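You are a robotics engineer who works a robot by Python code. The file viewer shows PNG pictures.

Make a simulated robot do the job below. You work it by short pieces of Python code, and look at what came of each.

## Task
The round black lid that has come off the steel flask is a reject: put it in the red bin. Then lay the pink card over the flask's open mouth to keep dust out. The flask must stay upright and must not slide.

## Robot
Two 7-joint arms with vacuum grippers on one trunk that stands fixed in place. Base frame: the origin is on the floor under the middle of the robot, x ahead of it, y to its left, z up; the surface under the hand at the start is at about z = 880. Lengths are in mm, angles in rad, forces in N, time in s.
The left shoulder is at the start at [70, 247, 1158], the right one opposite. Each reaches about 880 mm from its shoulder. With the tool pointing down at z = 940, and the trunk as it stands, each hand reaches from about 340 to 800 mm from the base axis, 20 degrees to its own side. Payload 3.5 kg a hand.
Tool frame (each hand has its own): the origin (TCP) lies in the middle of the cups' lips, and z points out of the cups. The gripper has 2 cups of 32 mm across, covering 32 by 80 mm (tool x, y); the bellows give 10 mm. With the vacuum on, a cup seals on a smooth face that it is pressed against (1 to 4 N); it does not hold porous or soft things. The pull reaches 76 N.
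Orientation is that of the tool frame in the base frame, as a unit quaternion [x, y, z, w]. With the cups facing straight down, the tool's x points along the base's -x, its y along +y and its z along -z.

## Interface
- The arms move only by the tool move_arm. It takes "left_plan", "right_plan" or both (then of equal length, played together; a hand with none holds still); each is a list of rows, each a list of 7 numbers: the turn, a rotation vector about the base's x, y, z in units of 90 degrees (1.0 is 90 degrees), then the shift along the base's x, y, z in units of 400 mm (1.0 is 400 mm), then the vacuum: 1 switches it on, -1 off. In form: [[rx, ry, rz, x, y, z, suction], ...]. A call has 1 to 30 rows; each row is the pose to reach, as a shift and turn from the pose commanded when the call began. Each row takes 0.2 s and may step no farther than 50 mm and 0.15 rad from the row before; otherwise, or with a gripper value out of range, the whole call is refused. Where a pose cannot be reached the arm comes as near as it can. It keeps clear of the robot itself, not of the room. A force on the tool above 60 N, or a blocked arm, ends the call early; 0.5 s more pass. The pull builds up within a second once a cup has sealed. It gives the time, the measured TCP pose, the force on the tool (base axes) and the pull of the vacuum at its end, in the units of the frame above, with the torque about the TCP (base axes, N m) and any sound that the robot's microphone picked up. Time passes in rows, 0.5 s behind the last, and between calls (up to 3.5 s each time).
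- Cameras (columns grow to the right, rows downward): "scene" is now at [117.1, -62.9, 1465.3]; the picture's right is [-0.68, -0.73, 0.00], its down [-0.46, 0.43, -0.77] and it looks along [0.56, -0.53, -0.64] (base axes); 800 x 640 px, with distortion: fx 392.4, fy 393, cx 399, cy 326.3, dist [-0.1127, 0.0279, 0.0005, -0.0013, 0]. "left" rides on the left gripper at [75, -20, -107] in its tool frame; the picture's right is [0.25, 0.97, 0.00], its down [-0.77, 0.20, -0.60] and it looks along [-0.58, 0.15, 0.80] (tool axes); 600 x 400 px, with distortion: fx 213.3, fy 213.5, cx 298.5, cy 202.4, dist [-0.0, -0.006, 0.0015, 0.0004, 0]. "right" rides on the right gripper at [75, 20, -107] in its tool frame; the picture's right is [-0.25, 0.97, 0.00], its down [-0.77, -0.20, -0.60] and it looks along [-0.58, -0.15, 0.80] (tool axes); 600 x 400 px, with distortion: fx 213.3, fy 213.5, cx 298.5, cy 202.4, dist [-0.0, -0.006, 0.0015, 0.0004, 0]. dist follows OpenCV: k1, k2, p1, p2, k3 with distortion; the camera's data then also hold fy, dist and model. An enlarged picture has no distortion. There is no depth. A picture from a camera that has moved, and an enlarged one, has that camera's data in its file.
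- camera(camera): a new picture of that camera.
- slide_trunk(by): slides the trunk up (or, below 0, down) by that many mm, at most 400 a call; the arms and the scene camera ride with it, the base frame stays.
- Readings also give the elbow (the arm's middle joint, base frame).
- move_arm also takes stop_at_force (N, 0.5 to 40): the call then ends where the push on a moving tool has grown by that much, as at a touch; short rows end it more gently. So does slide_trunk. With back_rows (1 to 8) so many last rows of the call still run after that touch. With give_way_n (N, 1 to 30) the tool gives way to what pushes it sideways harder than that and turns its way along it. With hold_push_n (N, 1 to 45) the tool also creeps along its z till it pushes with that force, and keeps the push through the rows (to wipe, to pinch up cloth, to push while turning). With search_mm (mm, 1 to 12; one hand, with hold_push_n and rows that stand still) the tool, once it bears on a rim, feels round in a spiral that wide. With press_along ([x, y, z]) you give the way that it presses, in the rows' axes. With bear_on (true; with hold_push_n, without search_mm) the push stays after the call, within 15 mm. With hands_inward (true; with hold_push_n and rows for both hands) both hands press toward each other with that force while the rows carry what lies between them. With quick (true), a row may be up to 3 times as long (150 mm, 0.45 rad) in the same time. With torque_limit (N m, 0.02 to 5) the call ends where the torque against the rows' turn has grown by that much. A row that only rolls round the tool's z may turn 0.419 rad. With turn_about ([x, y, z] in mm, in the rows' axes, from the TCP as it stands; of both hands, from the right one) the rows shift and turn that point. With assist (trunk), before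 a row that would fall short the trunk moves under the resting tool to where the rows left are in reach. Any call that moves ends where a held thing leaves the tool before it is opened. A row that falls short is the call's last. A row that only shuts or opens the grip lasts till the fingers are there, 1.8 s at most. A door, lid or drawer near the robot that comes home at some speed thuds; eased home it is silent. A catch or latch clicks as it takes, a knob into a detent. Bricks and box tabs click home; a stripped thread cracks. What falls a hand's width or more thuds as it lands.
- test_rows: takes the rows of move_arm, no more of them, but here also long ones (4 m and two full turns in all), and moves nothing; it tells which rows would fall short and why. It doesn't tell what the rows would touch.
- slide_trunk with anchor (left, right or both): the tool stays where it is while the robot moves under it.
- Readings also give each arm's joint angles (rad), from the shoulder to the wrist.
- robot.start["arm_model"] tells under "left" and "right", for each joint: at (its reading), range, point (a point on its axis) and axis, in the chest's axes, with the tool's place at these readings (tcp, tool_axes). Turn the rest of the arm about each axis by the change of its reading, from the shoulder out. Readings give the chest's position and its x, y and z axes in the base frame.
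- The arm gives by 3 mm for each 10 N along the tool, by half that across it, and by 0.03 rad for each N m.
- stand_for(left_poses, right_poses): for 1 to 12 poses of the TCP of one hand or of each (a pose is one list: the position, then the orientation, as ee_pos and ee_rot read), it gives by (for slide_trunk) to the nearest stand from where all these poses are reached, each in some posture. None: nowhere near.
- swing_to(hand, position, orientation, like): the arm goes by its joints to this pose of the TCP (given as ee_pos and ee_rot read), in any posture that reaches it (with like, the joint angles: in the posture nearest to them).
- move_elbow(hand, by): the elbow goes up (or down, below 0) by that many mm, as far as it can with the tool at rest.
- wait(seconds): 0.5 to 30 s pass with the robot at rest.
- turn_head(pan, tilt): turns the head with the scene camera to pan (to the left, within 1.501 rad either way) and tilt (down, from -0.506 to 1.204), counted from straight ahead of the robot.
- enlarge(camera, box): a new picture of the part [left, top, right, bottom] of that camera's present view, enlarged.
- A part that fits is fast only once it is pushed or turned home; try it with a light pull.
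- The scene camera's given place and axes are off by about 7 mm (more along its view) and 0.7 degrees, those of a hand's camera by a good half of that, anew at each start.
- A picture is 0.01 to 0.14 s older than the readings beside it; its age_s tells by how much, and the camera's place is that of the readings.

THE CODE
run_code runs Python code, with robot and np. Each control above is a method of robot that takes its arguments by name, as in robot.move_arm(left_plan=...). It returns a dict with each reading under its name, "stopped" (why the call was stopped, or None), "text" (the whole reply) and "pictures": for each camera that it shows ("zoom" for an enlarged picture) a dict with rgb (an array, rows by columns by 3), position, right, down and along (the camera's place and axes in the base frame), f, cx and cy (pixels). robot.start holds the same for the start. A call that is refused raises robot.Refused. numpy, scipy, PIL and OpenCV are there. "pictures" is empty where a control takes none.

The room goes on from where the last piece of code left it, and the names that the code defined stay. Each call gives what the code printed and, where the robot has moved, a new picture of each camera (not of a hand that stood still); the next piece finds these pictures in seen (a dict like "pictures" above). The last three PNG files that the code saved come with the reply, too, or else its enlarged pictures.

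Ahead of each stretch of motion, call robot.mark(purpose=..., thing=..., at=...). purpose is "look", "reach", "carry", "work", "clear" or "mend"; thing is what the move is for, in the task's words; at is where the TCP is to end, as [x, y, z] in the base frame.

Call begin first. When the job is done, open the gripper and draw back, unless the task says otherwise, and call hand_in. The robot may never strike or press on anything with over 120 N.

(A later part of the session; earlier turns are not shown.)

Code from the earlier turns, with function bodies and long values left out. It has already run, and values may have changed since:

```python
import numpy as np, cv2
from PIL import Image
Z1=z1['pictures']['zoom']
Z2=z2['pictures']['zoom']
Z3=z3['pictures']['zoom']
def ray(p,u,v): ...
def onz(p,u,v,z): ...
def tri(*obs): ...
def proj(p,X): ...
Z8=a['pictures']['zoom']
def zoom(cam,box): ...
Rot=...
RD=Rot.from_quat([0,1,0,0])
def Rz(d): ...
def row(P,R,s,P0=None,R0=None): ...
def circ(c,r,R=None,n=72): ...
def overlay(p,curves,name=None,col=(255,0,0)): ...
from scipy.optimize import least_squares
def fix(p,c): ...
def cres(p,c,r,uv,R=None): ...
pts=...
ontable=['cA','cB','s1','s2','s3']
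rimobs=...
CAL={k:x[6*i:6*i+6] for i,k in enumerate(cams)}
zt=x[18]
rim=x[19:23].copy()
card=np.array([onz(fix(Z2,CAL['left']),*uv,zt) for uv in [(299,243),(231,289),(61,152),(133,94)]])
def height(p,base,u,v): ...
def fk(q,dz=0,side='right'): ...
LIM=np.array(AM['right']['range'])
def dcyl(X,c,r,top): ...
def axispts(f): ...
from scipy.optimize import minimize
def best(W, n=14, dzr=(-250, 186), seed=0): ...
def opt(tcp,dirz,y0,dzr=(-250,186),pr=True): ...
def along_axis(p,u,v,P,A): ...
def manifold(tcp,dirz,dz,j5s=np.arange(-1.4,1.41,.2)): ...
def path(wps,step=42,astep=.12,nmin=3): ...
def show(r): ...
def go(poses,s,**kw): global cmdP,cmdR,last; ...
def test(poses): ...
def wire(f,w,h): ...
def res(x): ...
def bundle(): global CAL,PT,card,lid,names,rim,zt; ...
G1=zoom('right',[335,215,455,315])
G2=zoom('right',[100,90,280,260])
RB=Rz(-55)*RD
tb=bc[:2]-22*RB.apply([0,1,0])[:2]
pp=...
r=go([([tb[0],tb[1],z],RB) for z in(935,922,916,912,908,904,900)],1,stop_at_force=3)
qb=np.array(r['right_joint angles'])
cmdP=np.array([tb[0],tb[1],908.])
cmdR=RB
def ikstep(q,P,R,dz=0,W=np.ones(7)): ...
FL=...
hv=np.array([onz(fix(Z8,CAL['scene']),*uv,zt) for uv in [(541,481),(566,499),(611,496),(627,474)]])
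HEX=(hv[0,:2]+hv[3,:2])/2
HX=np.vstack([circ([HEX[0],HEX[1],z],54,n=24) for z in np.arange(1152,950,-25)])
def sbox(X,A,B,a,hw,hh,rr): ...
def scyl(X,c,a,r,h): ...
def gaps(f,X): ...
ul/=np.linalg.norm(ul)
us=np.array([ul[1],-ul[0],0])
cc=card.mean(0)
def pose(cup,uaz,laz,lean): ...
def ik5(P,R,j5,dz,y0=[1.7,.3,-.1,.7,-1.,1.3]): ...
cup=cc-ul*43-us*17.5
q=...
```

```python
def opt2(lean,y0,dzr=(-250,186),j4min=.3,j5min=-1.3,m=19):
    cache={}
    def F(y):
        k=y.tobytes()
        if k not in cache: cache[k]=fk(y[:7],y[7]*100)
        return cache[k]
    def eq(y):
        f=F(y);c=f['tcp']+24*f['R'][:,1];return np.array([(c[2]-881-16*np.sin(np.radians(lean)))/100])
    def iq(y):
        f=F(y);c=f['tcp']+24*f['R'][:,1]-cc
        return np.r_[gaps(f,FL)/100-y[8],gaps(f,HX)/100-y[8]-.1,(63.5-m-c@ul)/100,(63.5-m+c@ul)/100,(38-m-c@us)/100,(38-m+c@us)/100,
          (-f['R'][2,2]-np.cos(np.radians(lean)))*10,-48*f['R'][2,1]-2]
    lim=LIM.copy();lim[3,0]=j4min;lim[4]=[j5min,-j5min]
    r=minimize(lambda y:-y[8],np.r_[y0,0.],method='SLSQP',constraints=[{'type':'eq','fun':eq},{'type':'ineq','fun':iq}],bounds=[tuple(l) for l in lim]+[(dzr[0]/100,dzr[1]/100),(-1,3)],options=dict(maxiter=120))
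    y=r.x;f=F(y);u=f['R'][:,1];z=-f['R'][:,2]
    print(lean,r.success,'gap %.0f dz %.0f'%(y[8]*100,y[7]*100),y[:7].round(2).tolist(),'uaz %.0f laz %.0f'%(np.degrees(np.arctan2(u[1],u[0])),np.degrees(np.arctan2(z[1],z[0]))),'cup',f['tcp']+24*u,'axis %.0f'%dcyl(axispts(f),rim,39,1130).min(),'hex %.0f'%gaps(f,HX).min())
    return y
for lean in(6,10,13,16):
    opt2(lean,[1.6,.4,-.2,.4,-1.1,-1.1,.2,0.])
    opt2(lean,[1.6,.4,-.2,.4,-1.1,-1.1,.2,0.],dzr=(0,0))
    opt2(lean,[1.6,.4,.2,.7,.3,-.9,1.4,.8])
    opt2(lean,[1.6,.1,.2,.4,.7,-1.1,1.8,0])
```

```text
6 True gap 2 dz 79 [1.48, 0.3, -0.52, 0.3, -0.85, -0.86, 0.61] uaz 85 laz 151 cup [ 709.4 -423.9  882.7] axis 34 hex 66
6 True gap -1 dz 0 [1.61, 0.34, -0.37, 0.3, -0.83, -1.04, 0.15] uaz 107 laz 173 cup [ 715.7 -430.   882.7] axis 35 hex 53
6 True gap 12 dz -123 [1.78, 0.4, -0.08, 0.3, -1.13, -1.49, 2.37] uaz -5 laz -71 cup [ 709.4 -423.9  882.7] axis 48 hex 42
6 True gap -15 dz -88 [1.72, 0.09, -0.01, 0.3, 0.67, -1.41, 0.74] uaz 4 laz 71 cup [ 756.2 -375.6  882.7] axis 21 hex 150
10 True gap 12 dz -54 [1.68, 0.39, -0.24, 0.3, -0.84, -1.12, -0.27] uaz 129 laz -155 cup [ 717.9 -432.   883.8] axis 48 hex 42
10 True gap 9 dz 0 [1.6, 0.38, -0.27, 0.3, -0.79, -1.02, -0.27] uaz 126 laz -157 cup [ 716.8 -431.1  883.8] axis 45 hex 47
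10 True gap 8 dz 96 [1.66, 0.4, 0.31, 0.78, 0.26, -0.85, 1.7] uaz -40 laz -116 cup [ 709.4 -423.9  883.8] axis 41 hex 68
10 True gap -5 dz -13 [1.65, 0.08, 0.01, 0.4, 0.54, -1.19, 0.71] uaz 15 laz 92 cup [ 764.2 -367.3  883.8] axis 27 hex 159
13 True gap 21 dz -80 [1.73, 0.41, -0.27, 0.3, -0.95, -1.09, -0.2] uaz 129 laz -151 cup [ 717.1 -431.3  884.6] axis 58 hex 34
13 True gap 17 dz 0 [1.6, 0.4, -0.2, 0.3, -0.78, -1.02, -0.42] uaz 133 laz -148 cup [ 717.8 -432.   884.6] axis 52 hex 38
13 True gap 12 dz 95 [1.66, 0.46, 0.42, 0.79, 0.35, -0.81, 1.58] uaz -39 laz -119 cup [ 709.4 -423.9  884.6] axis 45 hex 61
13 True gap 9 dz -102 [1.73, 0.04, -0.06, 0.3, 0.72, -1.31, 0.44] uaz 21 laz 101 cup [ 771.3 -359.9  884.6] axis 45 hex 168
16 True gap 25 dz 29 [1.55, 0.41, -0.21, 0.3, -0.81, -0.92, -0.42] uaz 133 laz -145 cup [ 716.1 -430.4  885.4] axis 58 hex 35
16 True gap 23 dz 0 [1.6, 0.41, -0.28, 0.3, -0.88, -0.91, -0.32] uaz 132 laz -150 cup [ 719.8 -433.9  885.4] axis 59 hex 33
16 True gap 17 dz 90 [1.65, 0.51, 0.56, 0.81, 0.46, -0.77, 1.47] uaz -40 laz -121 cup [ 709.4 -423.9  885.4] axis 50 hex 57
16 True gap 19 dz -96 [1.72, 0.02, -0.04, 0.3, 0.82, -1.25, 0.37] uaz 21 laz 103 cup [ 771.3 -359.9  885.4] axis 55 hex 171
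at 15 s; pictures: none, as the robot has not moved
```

```python
import time
def ik5f(P,R,j5,dz,q):
    q=q.copy();q[4]=j5;Rm=R.as_matrix();idx=[0,1,2,3,5]
    for it in range(25):
        f=fk(q,dz);z=f['R'][:,2];e=np.r_[(P-f['tcp'])/300,Rm[:,2]-z]
        if np.linalg.norm(e)<1e-4:
            ang=np.arctan2(np.cross(f['R'][:,0],Rm[:,0])@f['A'][6],f['R'][:,0]@Rm[:,0]);q[6]=(q[6]+ang+np.pi)%(2*np.pi)-np.pi
            return q if (q>LIM[:,0]).all() and (q<LIM[:,1]).all() else None
        J=np.vstack([np.cross(f['A'],(f['tcp']-f['P'])/300).T,np.cross(f['A'],z).T])[:,idx]
        dq=np.linalg.solve(J.T@J+1e-5*np.eye(5),J.T@e);q[idx]+=dq*min(1,.3/np.abs(dq).max())
    return None
t0=time.time();cup=cc-ul*44-us*18.5;cup[2]=881
tab=[]
for lean in(8,13):
  for uaz,laz in[(-5,-80),(-20,-95),(10,-65),(-40,-115),(140,-145),(160,-125),(180,-105)]:
    P,R=pose(cup,uaz,laz,lean)
    for dz in(-180,-120,-60,0,60):
        s=''
        for j5 in(-1.3,-1.15,-1.0,-.85,-.7):
            q=ik5f(P,R,j5,dz,np.array([1.7,.4,-.2,.8,j5,-1.1,1]))
            if q is None:s+='        --    ';continue
            f=fk(q,dz);g=gaps(f,FL);h=gaps(f,HX).min();s+=' %4.0f(%d,%2.0f,%.2f)'%(g.min(),g.argmin(),h,q[3]);tab.append((lean,uaz,laz,dz,j5,g.min(),h,q))
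        print(lean,uaz,laz,'%4d'%dz,s)
print(time.time()-t0)
```

```text
8 -5 -80 -180         --            --       14(2,43,0.37)   10(2,55,0.55)    3(2,64,0.66)
8 -5 -80 -120         --            --       11(2,46,0.51)    5(2,55,0.64)    1(2,63,0.73)
8 -5 -80  -60         --            --        7(2,47,0.52)    3(2,56,0.65)   -1(2,63,0.73)
8 -5 -80    0         --            --        9(2,47,0.41)    5(2,55,0.57)    0(2,62,0.67)
8 -5 -80   60         --            --            --        9(2,54,0.34)    4(2,61,0.52)
8 -20 -95 -180         --            --       11(2,54,0.53)    4(2,63,0.66)   -1(2,71,0.74)
8 -20 -95 -120         --       10(2,46,0.47)    2(2,56,0.63)   -1(2,64,0.73)   -4(2,71,0.80)
8 -20 -95  -60         --        3(2,48,0.48)    0(2,57,0.63)   -2(2,64,0.73)   -5(2,71,0.80)
8 -20 -95    0         --        8(2,46,0.32)    3(2,57,0.55)    0(2,63,0.67)   -3(2,69,0.75)
8 -20 -95   60         --            --       11(2,54,0.24)    5(2,62,0.51)    1(2,68,0.62)
8 10 -65 -180         --            --            --       10(2,47,0.39)    5(2,58,0.54)
8 10 -65 -120         --            --       13(2,37,0.28)    8(2,48,0.52)    2(2,57,0.63)
8 10 -65  -60         --            --       14(2,38,0.30)    7(2,48,0.53)    2(2,56,0.64)
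8 10 -65    0         --            --            --        8(2,48,0.42)    3(2,56,0.56)
8 10 -65   60         --            --            --            --        6(2,55,0.32)
8 -40 -115 -180         --        5(2,57,0.50)   -0(2,67,0.65)   -5(2,75,0.74)   -9(2,83,0.81)
8 -40 -115 -120         --       -8(2,61,0.60)   -9(2,70,0.72)  -11(2,77,0.81)  -12(2,83,0.87)
8 -40 -115  -60         --       -9(2,62,0.61)   -9(2,71,0.73)  -11(2,76,0.81)  -12(2,82,0.87)
8 -40 -115    0         --       -3(2,59,0.52)   -5(2,70,0.66)   -6(2,75,0.76)   -6(2,80,0.82)
8 -40 -115   60         --            --        2(2,67,0.49)   -0(2,74,0.63)   -1(2,79,0.71)
8 140 -145 -180         --            --            --            --        3(2,43,0.31)
8 140 -145 -120         --            --            --            --       -0(2,43,0.48)
8 140 -145  -60         --            --            --        7(2,43,0.23)   -2(2,43,0.49)
8 140 -145    0         --            --            --            --        1(2,43,0.36)
8 140 -145   60         --            --            --            --            --    
8 160 -125 -180         --            --            --            --            --    
8 160 -125 -120         --            --            --            --            --    
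8 160 -125  -60         --            --            --            --            --    
8 160 -125    0         --            --            --            --            --    
8 160 -125   60         --            --            --            --            --    
8 180 -105 -180         --            --            --            --            --    
8 180 -105 -120         --            --            --            --            --    
8 180 -105  -60         --            --            --            --            --    
8 180 -105    0         --            --            --            --            --    
8 180 -105   60         --            --            --            --            --    
13 -5 -80 -180         --            --            --       20(2,38,0.39)   16(2,46,0.55)
13 -5 -80 -120         --            --       21(2,28,0.28)   19(2,37,0.52)   14(2,46,0.63)
13 -5 -80  -60         --            --       23(2,28,0.30)   18(2,36,0.53)   16(2,44,0.63)
13 -5 -80    0         --            --            --       19(2,35,0.42)   15(2,43,0.56)
13 -5 -80   60         --            --            --            --       16(2,44,0.31)
13 -20 -95 -180         --            --       23(2,38,0.46)   20(2,48,0.61)   14(2,54,0.70)
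13 -20 -95 -120         --       26(2,29,0.36)   21(2,39,0.57)   16(2,47,0.68)   12(2,54,0.76)
13 -20 -95  -60         --       25(2,30,0.37)   18(2,38,0.58)   15(2,46,0.69)   12(2,53,0.77)
13 -20 -95    0         --            --       19(2,38,0.48)   15(2,45,0.62)   11(2,51,0.71)
13 -20 -95   60         --            --            --       19(2,44,0.43)   13(2,51,0.57)
13 10 -65 -180         --            --            --            --            --    
13 10 -65 -120         --            --            --            --       13(2,39,0.44)
13 10 -65  -60         --            --            --            --       12(2,39,0.44)
13 10 -65    0         --            --            --            --       11(2,40,0.27)
13 10 -65   60         --            --            --            --            --    
13 -40 -115 -180         --       19(2,48,0.54)   14(2,56,0.68)   10(2,64,0.77)    6(2,68,0.83)
13 -40 -115 -120         --        6(2,50,0.64)    6(2,57,0.75)    6(2,63,0.83)    4(2,68,0.89)
13 -40 -115  -60         --        4(2,52,0.64)    5(2,57,0.75)    4(2,63,0.83)    3(2,68,0.89)
13 -40 -115    0         --        8(2,51,0.56)    8(2,57,0.69)    6(2,61,0.78)    5(2,67,0.84)
13 -40 -115   60         --            --       14(2,56,0.53)   11(2,60,0.65)    9(2,65,0.73)
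13 140 -145 -180         --            --            --       17(2,41,0.40)   11(2,41,0.55)
13 140 -145 -120         --            --       19(2,37,0.30)   12(2,41,0.53)    8(2,41,0.64)
13 140 -145  -60         --            --       17(2,37,0.31)    9(2,41,0.53)    7(2,41,0.64)
13 140 -145    0         --            --            --       12(2,41,0.43)    9(2,41,0.57)
13 140 -145   60         --            --            --            --       13(2,41,0.33)
13 160 -125 -180         --            --            --            --            --    
13 160 -125 -120         --            --            --            --       11(2,10,0.34)
13 160 -125  -60         --            --            --            --       11(2,10,0.35)
13 160 -125    0         --            --            --            --            --    
13 160 -125   60         --            --            --            --            --    
13 180 -105 -180         --            --            --            --            --    
13 180 -105 -120         --            --            --            --            --    
13 180 -105  -60         --            --            --            --            --    
13 180 -105    0         --            --            --            --            --    
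13 180 -105   60         --            --            --            --            --    
1.2107982635498047
at 15 s; pictures: none, as the robot has not moved
```

```python
cup=cc-ul*42.5-us*17.5;cup[2]=881
PC,RC=pose(cup,-20,-95,14);print(cup,PC)
qc=ik5f(PC,RC,-.98,0,np.array([1.7,.4,-.2,.8,-1,-1.1,1]));print(qc.round(2).tolist(),gaps(fk(qc),FL),gaps(fk(qc),HX))
def sim(q,poses,pr=True):
    for P_,R_ in poses:
        q=ikstep(q,np.array(P_,float),R_);f=fk(q)
        if pr:print(np.array(P_),q.round(2).tolist(),'fl %.0f hex %.0f'%(gaps(f,FL).min(),gaps(f,HX).min()))
    return q
save=(cmdP.copy(),cmdR)
PS=np.array([615,-445,1190.])
cmdP,cmdR=PC,RC
up=path([(PC+[0,0,70],RC),(PC+[-15,-5,190],RC),(PS,RC)]);qs=sim(qc,up)
cmdP,cmdR=save
out=path([([tb[0]+3,tb[1]+3,1030],RB),([390,-620,1190],RB)]);qo=sim(qb,out,False);print(qo.round(2).tolist())
print('natural',sim(qb,path([([tb[0]+3,tb[1]+3,1030],RB),([420,-590,1170],RB),(PS,RC),(PC,RC)]),False).round(2).tolist())
for t in np.linspace(0,1,8):
    f=fk(qo+t*(qs-qo));print(f['tcp'],f['P'][3],'fl %.0f hex %.0f'%(gaps(f,FL).min(),gaps(f,HX).min()))
```

```text
[ 711.9 -423.5  881. ] [ 689.3 -415.5  886.4]
[1.67, 0.4, -0.2, 0.45, -0.98, -1.09, 2.41] [ 67.2  33.2  21.7  95.6  99.9 103.9 100.3 142.8] [300.3 262.3  54.9  34.5  40.6  47.4  63.4 158.4]
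[ 689.3 -415.5  903.8] [1.7, 0.4, -0.21, 0.47, -1.0, -1.11, 2.43] fl 24 hex 34
[ 689.3 -415.5  938.6] [1.77, 0.4, -0.21, 0.5, -1.03, -1.15, 2.45] fl 30 hex 37
[ 688.4 -415.7  982.1] [1.85, 0.41, -0.18, 0.52, -1.03, -1.23, 2.47] fl 51 hex 45
[ 683.5 -417.3 1026. ] [1.94, 0.42, -0.15, 0.55, -1.04, -1.31, 2.49] fl 80 hex 54
[ 676.  -419.9 1068.4] [2.02, 0.44, -0.12, 0.58, -1.04, -1.39, 2.5] fl 94 hex 75
[ 664.5 -424.2 1108.3] [2.1, 0.45, -0.09, 0.61, -1.03, -1.47, 2.51] fl 96 hex 82
[ 645.2 -432.3 1146.5] [2.2, 0.47, -0.09, 0.67, -1.06, -1.53, 2.54] fl 110 hex 91
[ 625.7 -440.5 1175.8] [2.28, 0.49, -0.1, 0.72, -1.09, -1.57, 2.57] fl 129 hex 108
[ 615. -445. 1190.] [2.32, 0.5, -0.11, 0.74, -1.1, -1.6, 2.58] fl 140 hex 119
[2.86, 0.3, -0.84, 1.54, -0.06, -1.19, 0.13]
Traceback (most recent call last):
  File "code23", line 16, in <module>
    print('natural',sim(qb,path([([tb[0]+3,tb[1]+3,1030],RB),([420,-590,1170],RB),(PS,RC),(PC,RC)]),False).round(2).tolist())
                           ~~~~^^^^^^^^^^^^^^^^^^^^^^^^^^^^^^^^^^^^^^^^^^^^^^^^^^^^^^^^^^^^^^^^^^^^
  File "code12", line 12, in path
    raise ValueError('too long')
ValueError: too long
at 15 s; pictures: none, as the robot has not moved
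```

```python
print(cmdP)
print('natural',sim(qb,path([([tb[0]+3,tb[1]+3,1030],RB),([420,-590,1170],RB),(PS,RC)]),False).round(2).tolist())
for t in np.linspace(0,1,8):
    f=fk(qo+t*(qs-qo));print(f['tcp'],f['P'][3],'fl %.0f hex %.0f'%(gaps(f,FL).min(),gaps(f,HX).min()))
REFL=zoom('left',[0,40,190,167]);REFS=zoom('scene',[200,260,400,420])
```

```text
[ 337.  -667.8  908. ]
natural [2.47, 0.38, -0.03, 1.0, 0.39, -1.46, 1.27]
[ 390. -620. 1190.] [ 183.5 -373.2 1473.5] fl 250 hex 234
[ 449.6 -591.9 1190.4] [ 208.4 -380.8 1460.2] fl 210 hex 183
[ 498.8 -559.7 1190.1] [ 231.7 -388.1 1445. ] fl 185 hex 147
[ 537.8 -527.  1189.7] [ 253.2 -395.1 1428.2] fl 166 hex 126
[ 567.3 -497.2 1189.7] [ 272.7 -401.9 1409.8] fl 153 hex 117
[ 588.9 -472.5 1190. ] [ 290.2 -408.5 1390.2] fl 146 hex 115
[ 604.3 -454.8 1190.3] [ 305.7 -414.9 1369.6] fl 142 hex 117
[ 615. -445. 1190.] [ 319.  -421.2 1348.2] fl 140 hex 119
at 15 s; pictures: 077_zoom.png, 078_zoom.png
```

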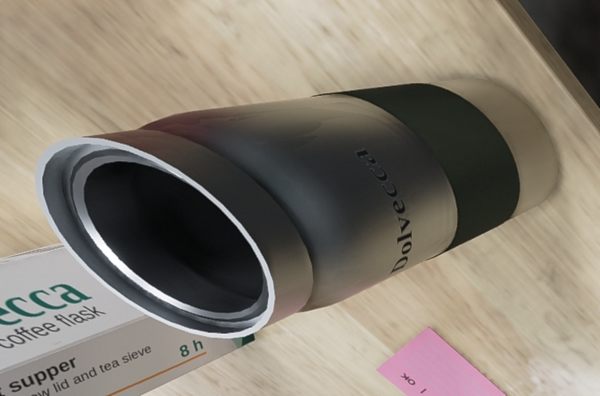

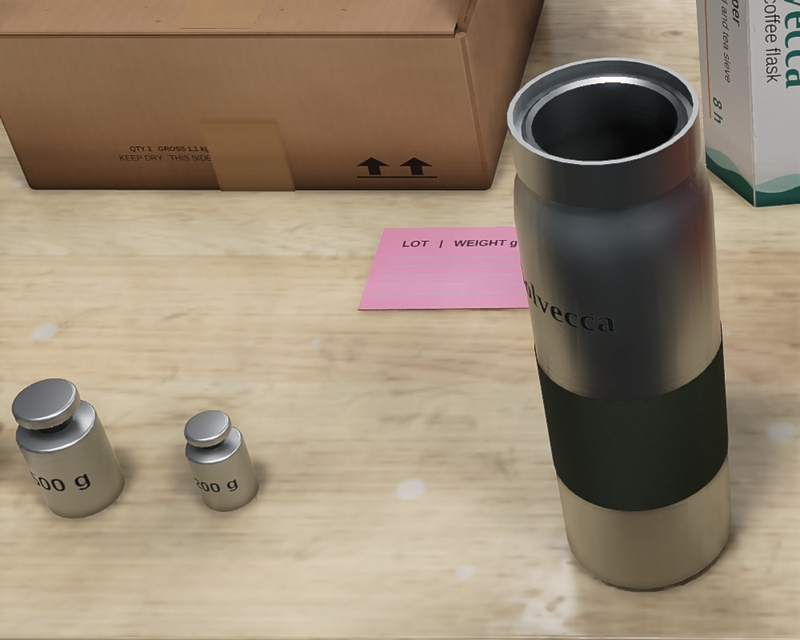

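```python
robot.mark(purpose='clear',thing='round black lid',at=[390,-620,1190])
r=go([(cmdP.copy(),RB)]*2+out,-1)
assert r['right_pull']<3 and not r['stopped']
robot.mark(purpose='reach',thing='pink card',at=[float(v) for v in PC])
r=robot.swing_to(hand='right',position=PS.tolist(),orientation=RC.as_quat().tolist(),like=qs.tolist());show(r)
cmdP,cmdR=PS.copy(),RC
print(RC.as_quat().round(3).tolist())
```

```text
clock: 17.8
left_ee_pos: [454.6, -65.5, 1285.9]
left_ee_rot: [0.0, 1.0, 0.0, 0.0]
left_wrist_force: [0.2, 0.1, -0.4]
left_wrist_torque: [0.0, -0.01, 0.04]
left_pull: 0.0
left_joint angles: [2.787, -0.288, 0.817, 1.178, 0.906, -1.482, -0.052]
left_elbow: [205.8, 122.6, 1468.1]
right_ee_pos: [390.0, -621.1, 1190.3]
right_ee_rot: [0.463, 0.886, -0.002, 0.0]
right_wrist_force: [-0.7, 0.6, -0.5]
right_wrist_torque: [0.03, -0.05, -0.02]
right_pull: 0.1
right_joint angles: [2.859, 0.295, -0.838, 1.541, -0.047, -1.194, 0.129]
right_elbow: [183.6, -371.2, 1475.8]
right joints allow a turn about the tool's z of: [3.665, -3.84]
trunk travel left (down, up): [-654.0, 186.0]
chest position: [-0.4, -0.7, 1158.3]
chest axes: [[1.0, 0.0, -0.0001], [0.0, 1.0, 0.0003], [0.0001, -0.0003, 1.0]]
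head pan, tilt: [-0.752, 0.688]
axis clearance flask 267 hex 257 dz 1
clock: 20.7
left_ee_pos: [454.5, -65.5, 1286.0]
left_ee_rot: [0.0, 1.0, 0.0, 0.0]
left_wrist_force: [-0.2, -0.4, -0.1]
left_wrist_torque: [0.0, -0.02, 0.02]
left_pull: 0.1
left_joint angles: [2.789, -0.29, 0.815, 1.176, 0.906, -1.484, -0.052]
left_elbow: [205.2, 121.1, 1466.5]
right_ee_pos: [615.0, -445.3, 1190.4]
right_ee_rot: [0.813, 0.569, 0.078, -0.094]
right_wrist_force: [0.2, -0.1, -0.4]
right_wrist_torque: [0.02, -0.02, 0.0]
right_pull: 0.1
right_joint angles: [2.33, 0.497, -0.117, 0.75, -1.075, -1.587, 2.557]
right_elbow: [317.7, -421.5, 1351.3]
trunk travel left (down, up): [-654.0, 186.0]
chest position: [-0.5, -0.6, 1157.8]
chest axes: [[1.0, 0.0, 0.0], [0.0, 1.0, 0.0003], [0.0, -0.0003, 1.0]]
head pan, tilt: [-0.752, 0.688]
axis clearance flask 109 hex 140 dz 0
[0.813, 0.569, 0.078, -0.093]
at 21 s; pictures: scene, right
```

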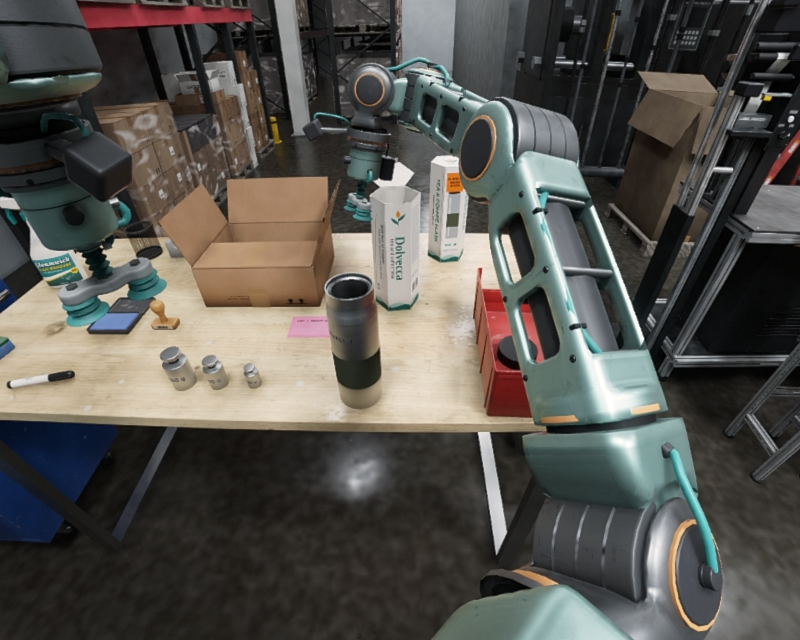

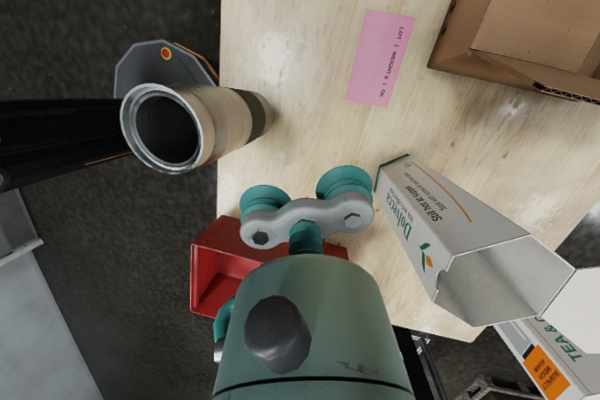

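```python
rs=r
K1=zoom('right',[300,3,462,111]);K2=zoom('right',[90,75,246,179]);K0=seen['right']
Image.fromarray(overlay(fix(K1,CAL['right']),[card])).resize((1200,792)).save('o1.png')
Image.fromarray(overlay(fix(K2,CAL['right']),[circ(rim[:3],rim[3])])).resize((1200,792)).save('o2.png')
Image.fromarray(overlay(fix(K0,CAL['right']),[HX[:24]])).resize((1200,800)).save('o3.png')
```

```text
at 21 s; pictures: o1.png, o2.png, o3.png
```

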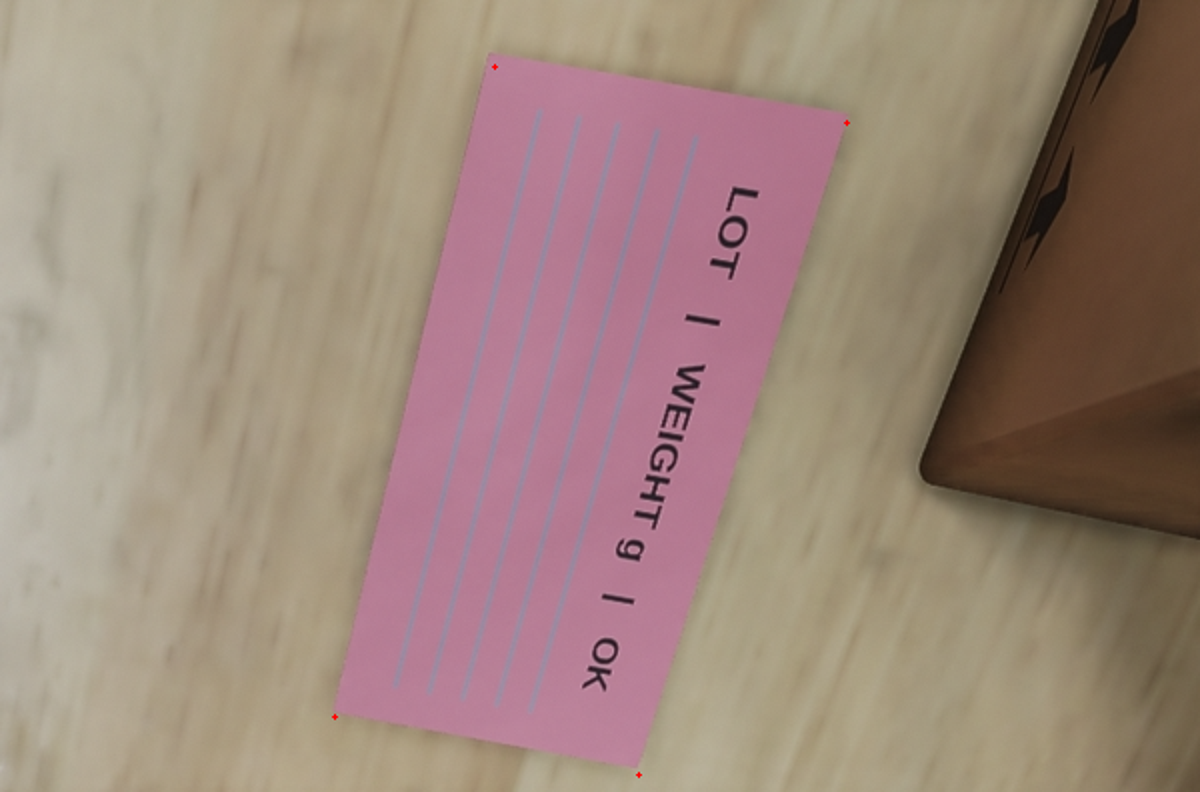

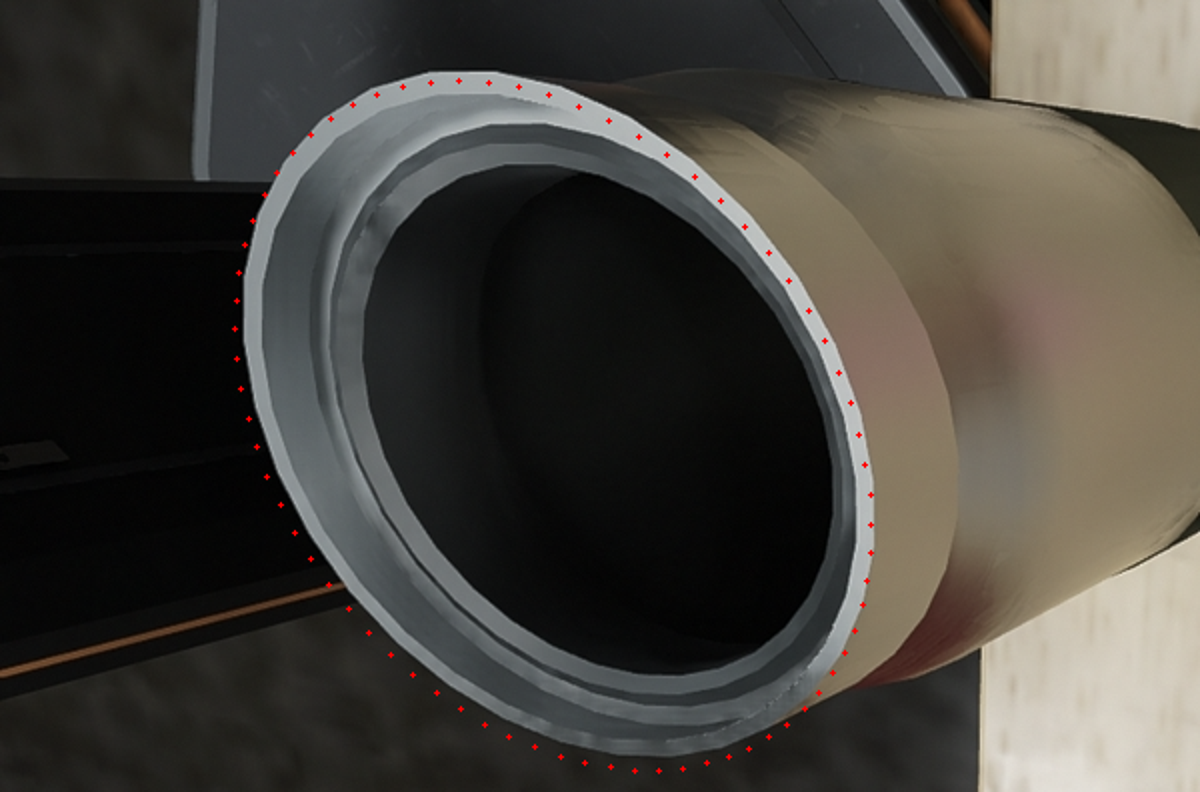

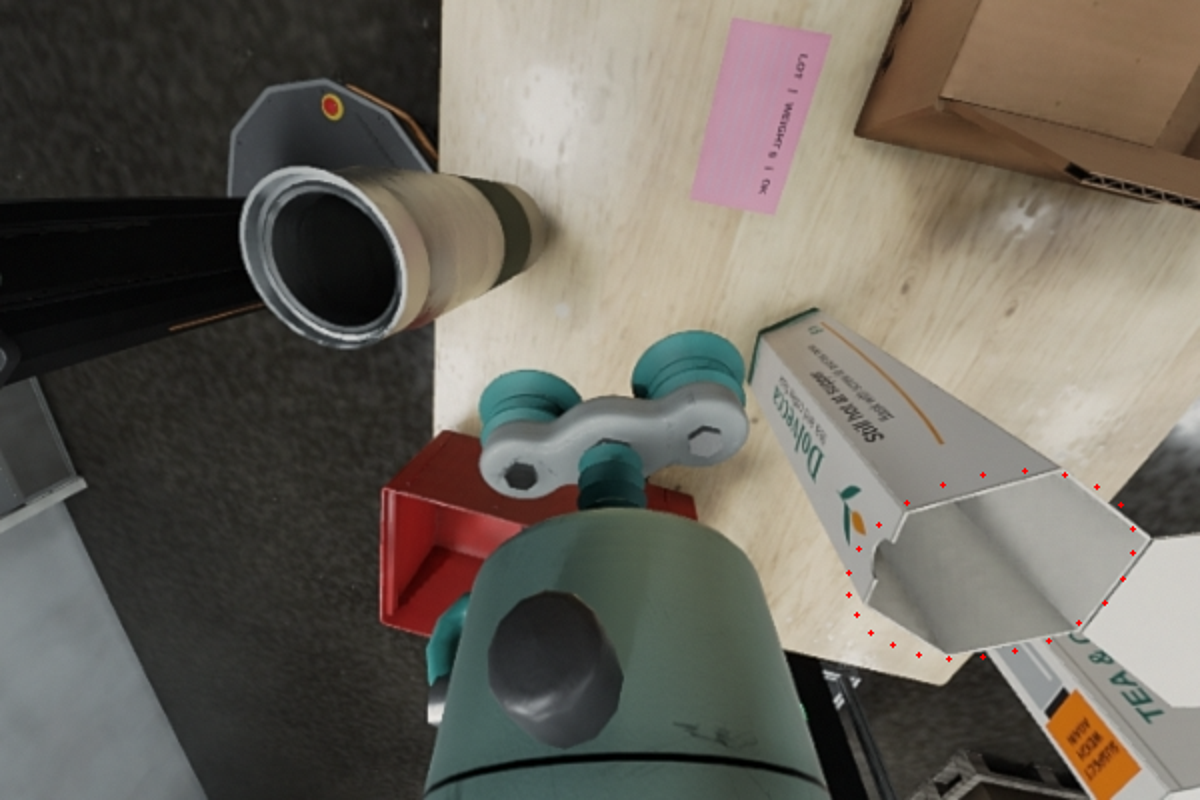

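```python
pts['cA'].append(('right',K1,244.2,26));pts['cB'].append(('right',K1,424.5,56.5));pts['cC'].append(('right',K1,319,383.5));pts['cD']=[('left',Z2,133,94),('right',K1,167.3,355.5)];ontable.append('cD')
rimobs.append(('right',K2,(np.array([(243,310),(262,200),(340,107),(460,70),(590,96),(720,183),(820,320),(874,500),(858,625),(780,720),(660,756),(520,728),(390,640),(285,495)])/2-.25).tolist()))
bundle()
card=np.array([PT[k] for k in('cA','cB','cC','cD')]);cc=card.mean(0);ul=(card[0]-card[3]+card[1]-card[2]);ul[2]=0;ul/=np.linalg.norm(ul);us=np.array([ul[1],-ul[0],0]);print(card,cc)
FL=np.vstack([circ([rim[0],rim[1],1130],38,n=48),circ([rim[0],rim[1],1118],38,n=48),circ([rim[0],rim[1],1105],38.5,n=48)]+[circ([rim[0],rim[1],z],42,n=48) for z in(1092,1075,1050,1025,1000,975,950)])
cup=cc-ul*42.5-us*17;cup[2]=881
PC,RC=pose(cup,-20,-95,14);print(cup,PC)
dn=path([(PC+[-15,-5,190],RC),(PC+[0,0,70],RC)])
qe=sim(np.array(rs['right_joint angles']),dn+[(PC+[0,0,35],RC),(PC,RC)]);test(dn+[(PC,RC)])
assert gaps(fk(qe),FL).min()>17
robot.mark(purpose='reach',thing='pink card',at=[float(v) for v in PC])
r=go(dn,-1)
q=np.array(r['right_joint angles']);sim(q,[(PC+[0,0,70],RC),(PC+[0,0,35],RC),(PC,RC)])
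M1=zoom('left',[0,40,240,200])
```

```text
scene [ 1.9  4.4 -4.3] [-0.41, 0.24, 1.1]
left [ 1.2 -0.9 10.2] [-0.34, 0.32, -0.03]
right [-2.6 -2.6  3.2] [-0.46, 0.07, 0.33]
cost 67.81808630882945 table 880.6116761003776 rim [ 525.6 -349.1 1129.8   37.7] lid [ 779.3 -253.6  904.6   40.4]
[[ 771.3 -333.1  880.6]
 [ 825.4 -384.3  880.6]
 [ 737.4 -476.6  880.6]
 [ 682.9 -423.5  880.6]] [126.5  74.6 127.5  76.1]
[[ 770.7 -332.3  881.2]
 [ 825.1 -384.4  881.3]
 [ 736.7 -476.2  881. ]
 [ 682.7 -423.7  880.6]] [ 753.8 -404.1  881. ]
[ 712.1 -423.   881. ] [ 689.5 -414.9  886.4]
[ 626.4 -440.1 1174.8] [2.28, 0.49, -0.11, 0.73, -1.07, -1.56, 2.55] fl 128 hex 107
[ 647.2 -431.1 1143.3] [2.19, 0.47, -0.1, 0.67, -1.04, -1.51, 2.52] fl 108 hex 90
[ 667.  -422.8 1102.1] [2.09, 0.45, -0.1, 0.62, -1.02, -1.45, 2.5] fl 94 hex 81
[ 678.  -418.7 1059. ] [2.01, 0.43, -0.13, 0.59, -1.03, -1.37, 2.49] fl 95 hex 72
[ 685.5 -416.2 1013.7] [1.92, 0.41, -0.16, 0.56, -1.03, -1.28, 2.47] fl 72 hex 53
[ 689.  -415.1  975.8] [1.85, 0.41, -0.19, 0.53, -1.02, -1.21, 2.46] fl 48 hex 45
[ 689.5 -414.9  956.4] [1.81, 0.4, -0.2, 0.52, -1.02, -1.18, 2.45] fl 38 hex 41
[ 689.5 -414.9  921.4] [1.74, 0.4, -0.22, 0.5, -1.01, -1.12, 2.43] fl 27 hex 35
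[ 689.5 -414.9  886.4] [1.67, 0.4, -0.2, 0.47, -0.97, -1.09, 2.4] fl 22 hex 35
every row is in reach
clock: 22.6
left_ee_pos: [454.7, -65.3, 1285.9]
left_ee_rot: [0.0, 1.0, 0.0, 0.0]
left_wrist_force: [0.0, 0.3, -0.2]
left_wrist_torque: [0.02, -0.02, 0.0]
left_pull: 0.1
left_joint angles: [2.787, -0.288, 0.817, 1.178, 0.908, -1.482, -0.052]
left_elbow: [207.3, 122.0, 1467.2]
right_ee_pos: [689.6, -415.0, 956.3]
right_ee_rot: [0.813, 0.569, 0.078, -0.094]
right_wrist_force: [-0.3, -0.2, -0.4]
right_wrist_torque: [0.04, 0.02, 0.0]
right_pull: 0.1
right_joint angles: [1.803, 0.403, -0.195, 0.513, -1.025, -1.18, 2.457]
right_elbow: [393.0, -389.7, 1206.8]
right joints allow a turn about the tool's z of: [2.443, -5.585]
trunk travel left (down, up): [-654.0, 186.0]
chest position: [-0.3, -0.5, 1158.3]
chest axes: [[1.0, 0.0, -0.0002], [0.0, 1.0, 0.0001], [0.0002, -0.0001, 1.0]]
head pan, tilt: [-0.752, 0.688]
axis clearance flask 77 hex 80 dz 1
[ 689.5 -414.9  956.4] [1.81, 0.4, -0.2, 0.51, -1.03, -1.18, 2.46] fl 37 hex 40
[ 689.5 -414.9  921.4] [1.74, 0.4, -0.21, 0.49, -1.02, -1.12, 2.44] fl 27 hex 34
[ 689.5 -414.9  886.4] [1.67, 0.4, -0.2, 0.46, -0.98, -1.09, 2.4] fl 22 hex 35
at 23 s; pictures: scene, right, 086_zoom.png
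```

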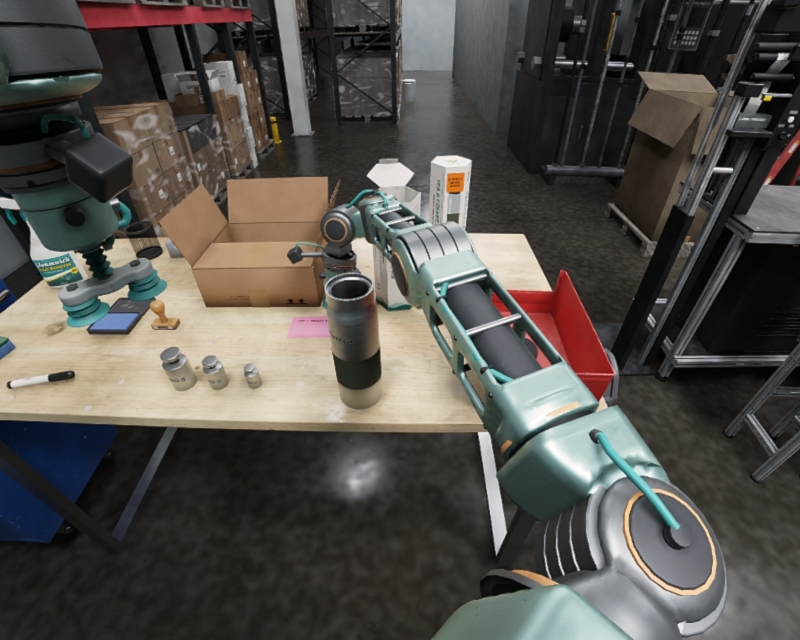

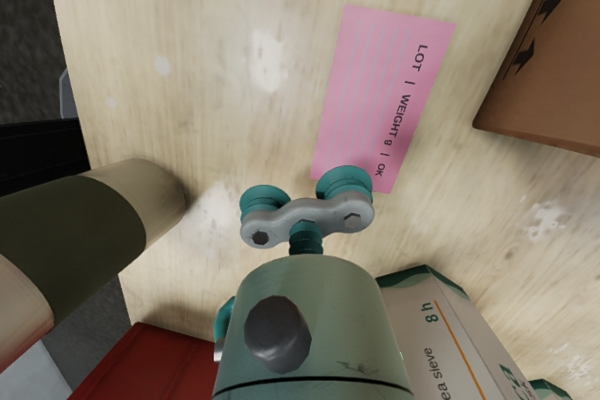

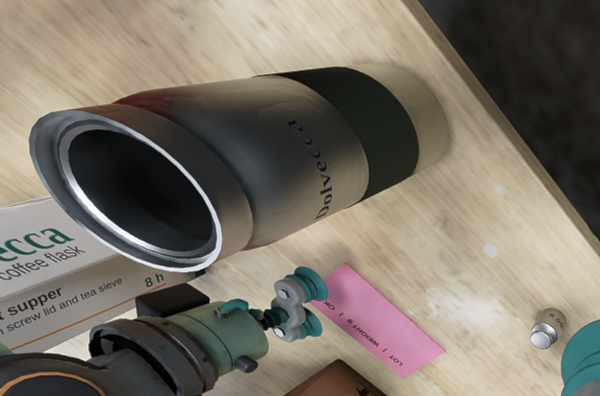

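```python
N1=zoom('right',[270,0,570,200])
def pinkmask(im):
    a=im.astype(int);return ((a[...,0]-a[...,1]>22)&(a[...,2]-a[...,1]>8)).astype(np.uint8)
N0=fix(seen['right'],CAL['right'])
print([onz(N0,*uv,881) for uv in[(345,4),(455,22),(391,194),(310,179)]])
robot.mark(purpose='reach',thing='pink card',at=[float(v) for v in PC])
r=go([(PC+[0,0,h],RC) for h in(60,45,30,18,12)],-1)
assert gaps(fk(np.array(r['right_joint angles'])),FL).min()>17
r=go([(PC+[0,0,h],RC) for h in(8,5,2.5,0,-2,-4,-6,-8,-10)],1,stop_at_force=4)
print(gaps(fk(np.array(r['right_joint angles'])),FL))
M1=zoom('left',[0,40,240,200]);M2=zoom('right',[230,110,440,250])
```

```text
[array([ 770. , -333.3,  881. ]), array([ 824.2, -384.2,  881. ]), array([ 737.3, -477.5,  881. ]), array([ 681.7, -425.7,  881. ])]
clock: 24.0
left_ee_pos: [454.7, -65.3, 1285.8]
left_ee_rot: [0.0, 1.0, 0.0, 0.0]
left_wrist_force: [0.8, 0.0, -0.6]
left_wrist_torque: [-0.04, 0.04, 0.03]
left_pull: 0.0
left_joint angles: [2.786, -0.286, 0.82, 1.183, 0.909, -1.475, -0.051]
left_elbow: [206.6, 122.7, 1466.8]
right_ee_pos: [689.8, -416.1, 898.5]
right_ee_rot: [0.813, 0.569, 0.078, -0.094]
right_wrist_force: [0.4, 0.5, 0.1]
right_wrist_torque: [-0.02, -0.04, 0.01]
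right_pull: 0.1
right_joint angles: [1.686, 0.398, -0.202, 0.464, -0.99, -1.101, 2.417]
right_elbow: [398.9, -391.0, 1167.5]
right joints allow a turn about the tool's z of: [2.269, -5.411]
trunk travel left (down, up): [-654.0, 186.0]
chest position: [0.0, -0.5, 1159.5]
chest axes: [[1.0, 0.0, -0.0002], [0.0, 1.0, 0.0002], [0.0002, -0.0002, 1.0]]
head pan, tilt: [-0.752, 0.688]
axis clearance flask 54 hex 81 dz 2
clock: 26.1
left_ee_pos: [454.5, -65.3, 1285.9]
left_ee_rot: [0.0, 1.0, 0.0, 0.0]
left_wrist_force: [0.7, -0.2, 0.1]
left_wrist_torque: [0.01, 0.01, 0.04]
left_pull: 0.0
left_joint angles: [2.786, -0.286, 0.82, 1.182, 0.909, -1.477, -0.051]
left_elbow: [206.6, 122.7, 1466.8]
right_ee_pos: [689.9, -416.0, 883.0]
right_ee_rot: [0.814, 0.569, 0.079, -0.091]
right_wrist_force: [1.7, -0.9, 1.3]
right_wrist_torque: [-0.16, -0.14, -0.02]
right_pull: 5.3
right_joint angles: [1.658, 0.396, -0.195, 0.454, -0.955, -1.084, 2.386]
right_elbow: [400.0, -391.7, 1158.6]
right joints allow a turn about the tool's z of: [2.269, -5.411]
trunk travel left (down, up): [-656.0, 184.0]
chest position: [-0.2, -0.4, 1159.4]
chest axes: [[1.0, 0.0, 0.0], [0.0, 1.0, 0.0002], [0.0, -0.0002, 1.0]]
head pan, tilt: [-0.752, 0.688]
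stopped in row 8 (right hand): the force on the tool changed by as much as was asked; the commanded pose now lies on the row's line, as far along as the tool got
axis clearance flask 51 hex 83 dz 2
[ 67.3  32.5  20.1  94.   98.2 103.3 101.5 144. ]
at 26 s; pictures: scene, right, 088_zoom.png, 091_zoom.png, 092_zoom.png
```

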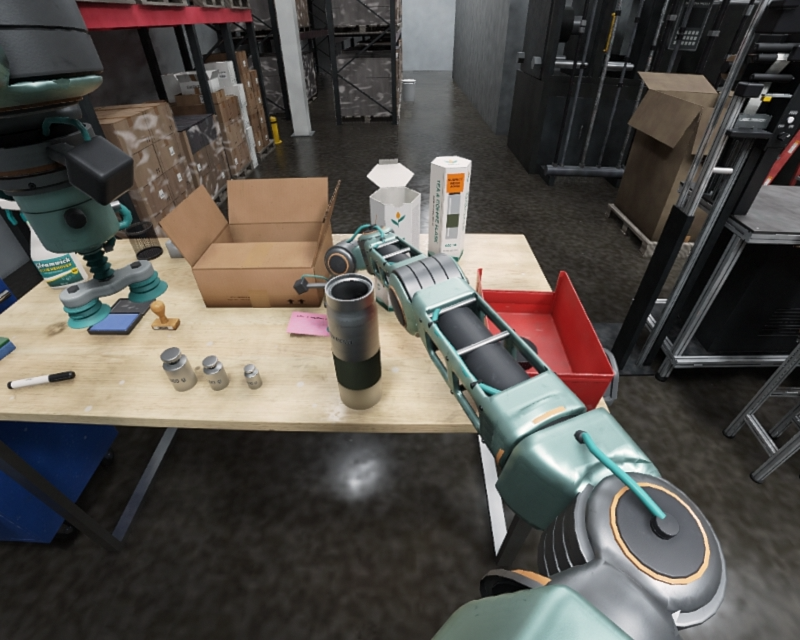

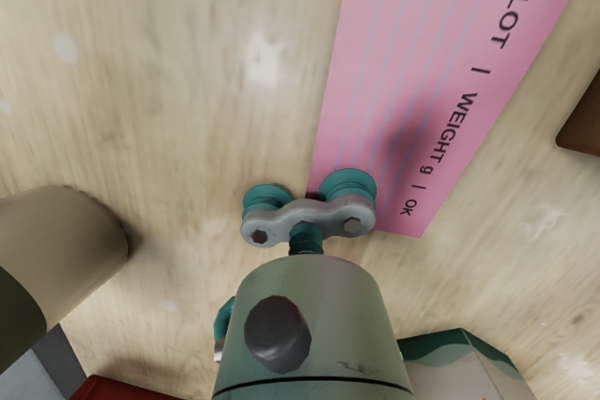

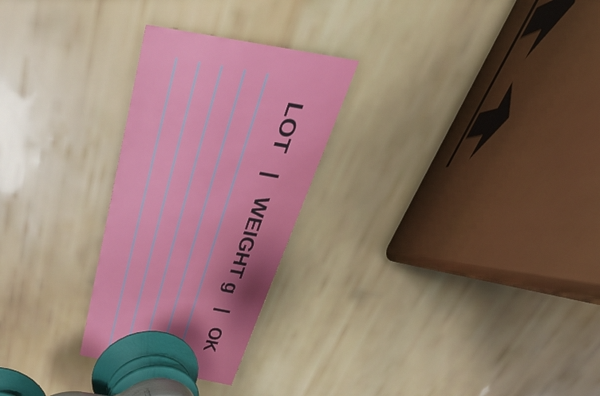

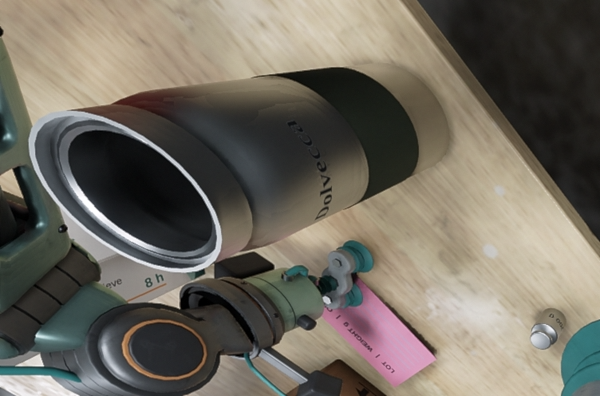

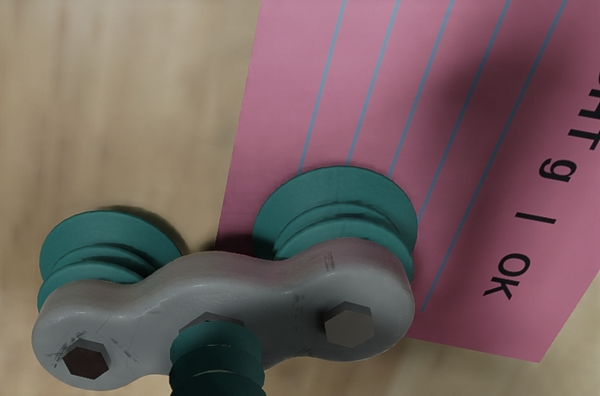

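```python
cmdP=PC+[0,0,-3.4];cmdR=RC
upp=[(PC+[0,0,h],RC) for h in(3,15,35,62,95)]+[(PC+d,RC) for d in np.array([[-4,-1,130],[-10,-3,165],[-19,-4,200],[-30,-4,228],[-38,-3,243]])]
sim(np.array(r['right_joint angles']),upp);test(upp)
robot.mark(purpose='carry',thing='pink card',at=[462,-361,1133])
r=go(upp,1)
O1=zoom('left',[20,120,200,300]);O2=zoom('scene',[250,170,400,290])
```

```text
[ 689.5 -414.9  889.4] [1.68, 0.4, -0.21, 0.47, -0.98, -1.09, 2.4] fl 22 hex 35
[ 689.5 -414.9  901.4] [1.7, 0.4, -0.21, 0.48, -0.99, -1.1, 2.41] fl 24 hex 36
[ 689.5 -414.9  921.4] [1.74, 0.4, -0.22, 0.5, -1.01, -1.12, 2.43] fl 27 hex 35
[ 689.5 -414.9  948.4] [1.79, 0.4, -0.21, 0.52, -1.02, -1.16, 2.45] fl 34 hex 39
[ 689.5 -414.9  981.4] [1.85, 0.41, -0.17, 0.53, -1.02, -1.23, 2.46] fl 50 hex 46
[ 685.5 -415.9 1016.4] [1.92, 0.42, -0.16, 0.55, -1.03, -1.29, 2.48] fl 73 hex 53
[ 679.5 -417.9 1051.4] [1.99, 0.43, -0.14, 0.58, -1.03, -1.35, 2.49] fl 94 hex 68
[ 670.5 -418.9 1086.4] [2.06, 0.43, -0.12, 0.61, -1.04, -1.41, 2.51] fl 91 hex 81
[ 659.5 -418.9 1114.4] [2.13, 0.44, -0.13, 0.66, -1.07, -1.44, 2.54] fl 92 hex 89
[ 651.5 -417.9 1129.4] [2.18, 0.44, -0.15, 0.69, -1.09, -1.45, 2.57] fl 95 hex 96
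every row is in reach
clock: 28.6
left_ee_pos: [454.6, -65.3, 1285.8]
left_ee_rot: [0.0, 1.0, 0.0, 0.0]
left_wrist_force: [0.6, 0.4, 0.1]
left_wrist_torque: [0.01, -0.06, 0.0]
left_pull: 0.0
left_joint angles: [2.784, -0.284, 0.822, 1.183, 0.911, -1.473, -0.051]
left_elbow: [209.8, 124.2, 1467.1]
right_ee_pos: [651.6, -417.7, 1129.3]
right_ee_rot: [0.814, 0.568, 0.08, -0.093]
right_wrist_force: [-0.3, -0.5, -0.8]
right_wrist_torque: [-0.09, -0.14, -0.03]
right_pull: 5.3
right_joint angles: [2.182, 0.429, -0.164, 0.703, -1.084, -1.426, 2.553]
right_elbow: [353.6, -401.2, 1319.8]
right joints allow a turn about the tool's z of: [2.618, -2.094]
trunk travel left (down, up): [-656.0, 184.0]
chest position: [-0.1, -0.4, 1160.0]
chest axes: [[1.0, 0.0, -0.0001], [0.0, 1.0, 0.0002], [0.0001, -0.0002, 1.0]]
head pan, tilt: [-0.752, 0.688]
axis clearance flask 103 hex 139 dz 2
at 29 s; pictures: scene, right, 096_zoom.png, 097_zoom.png
```

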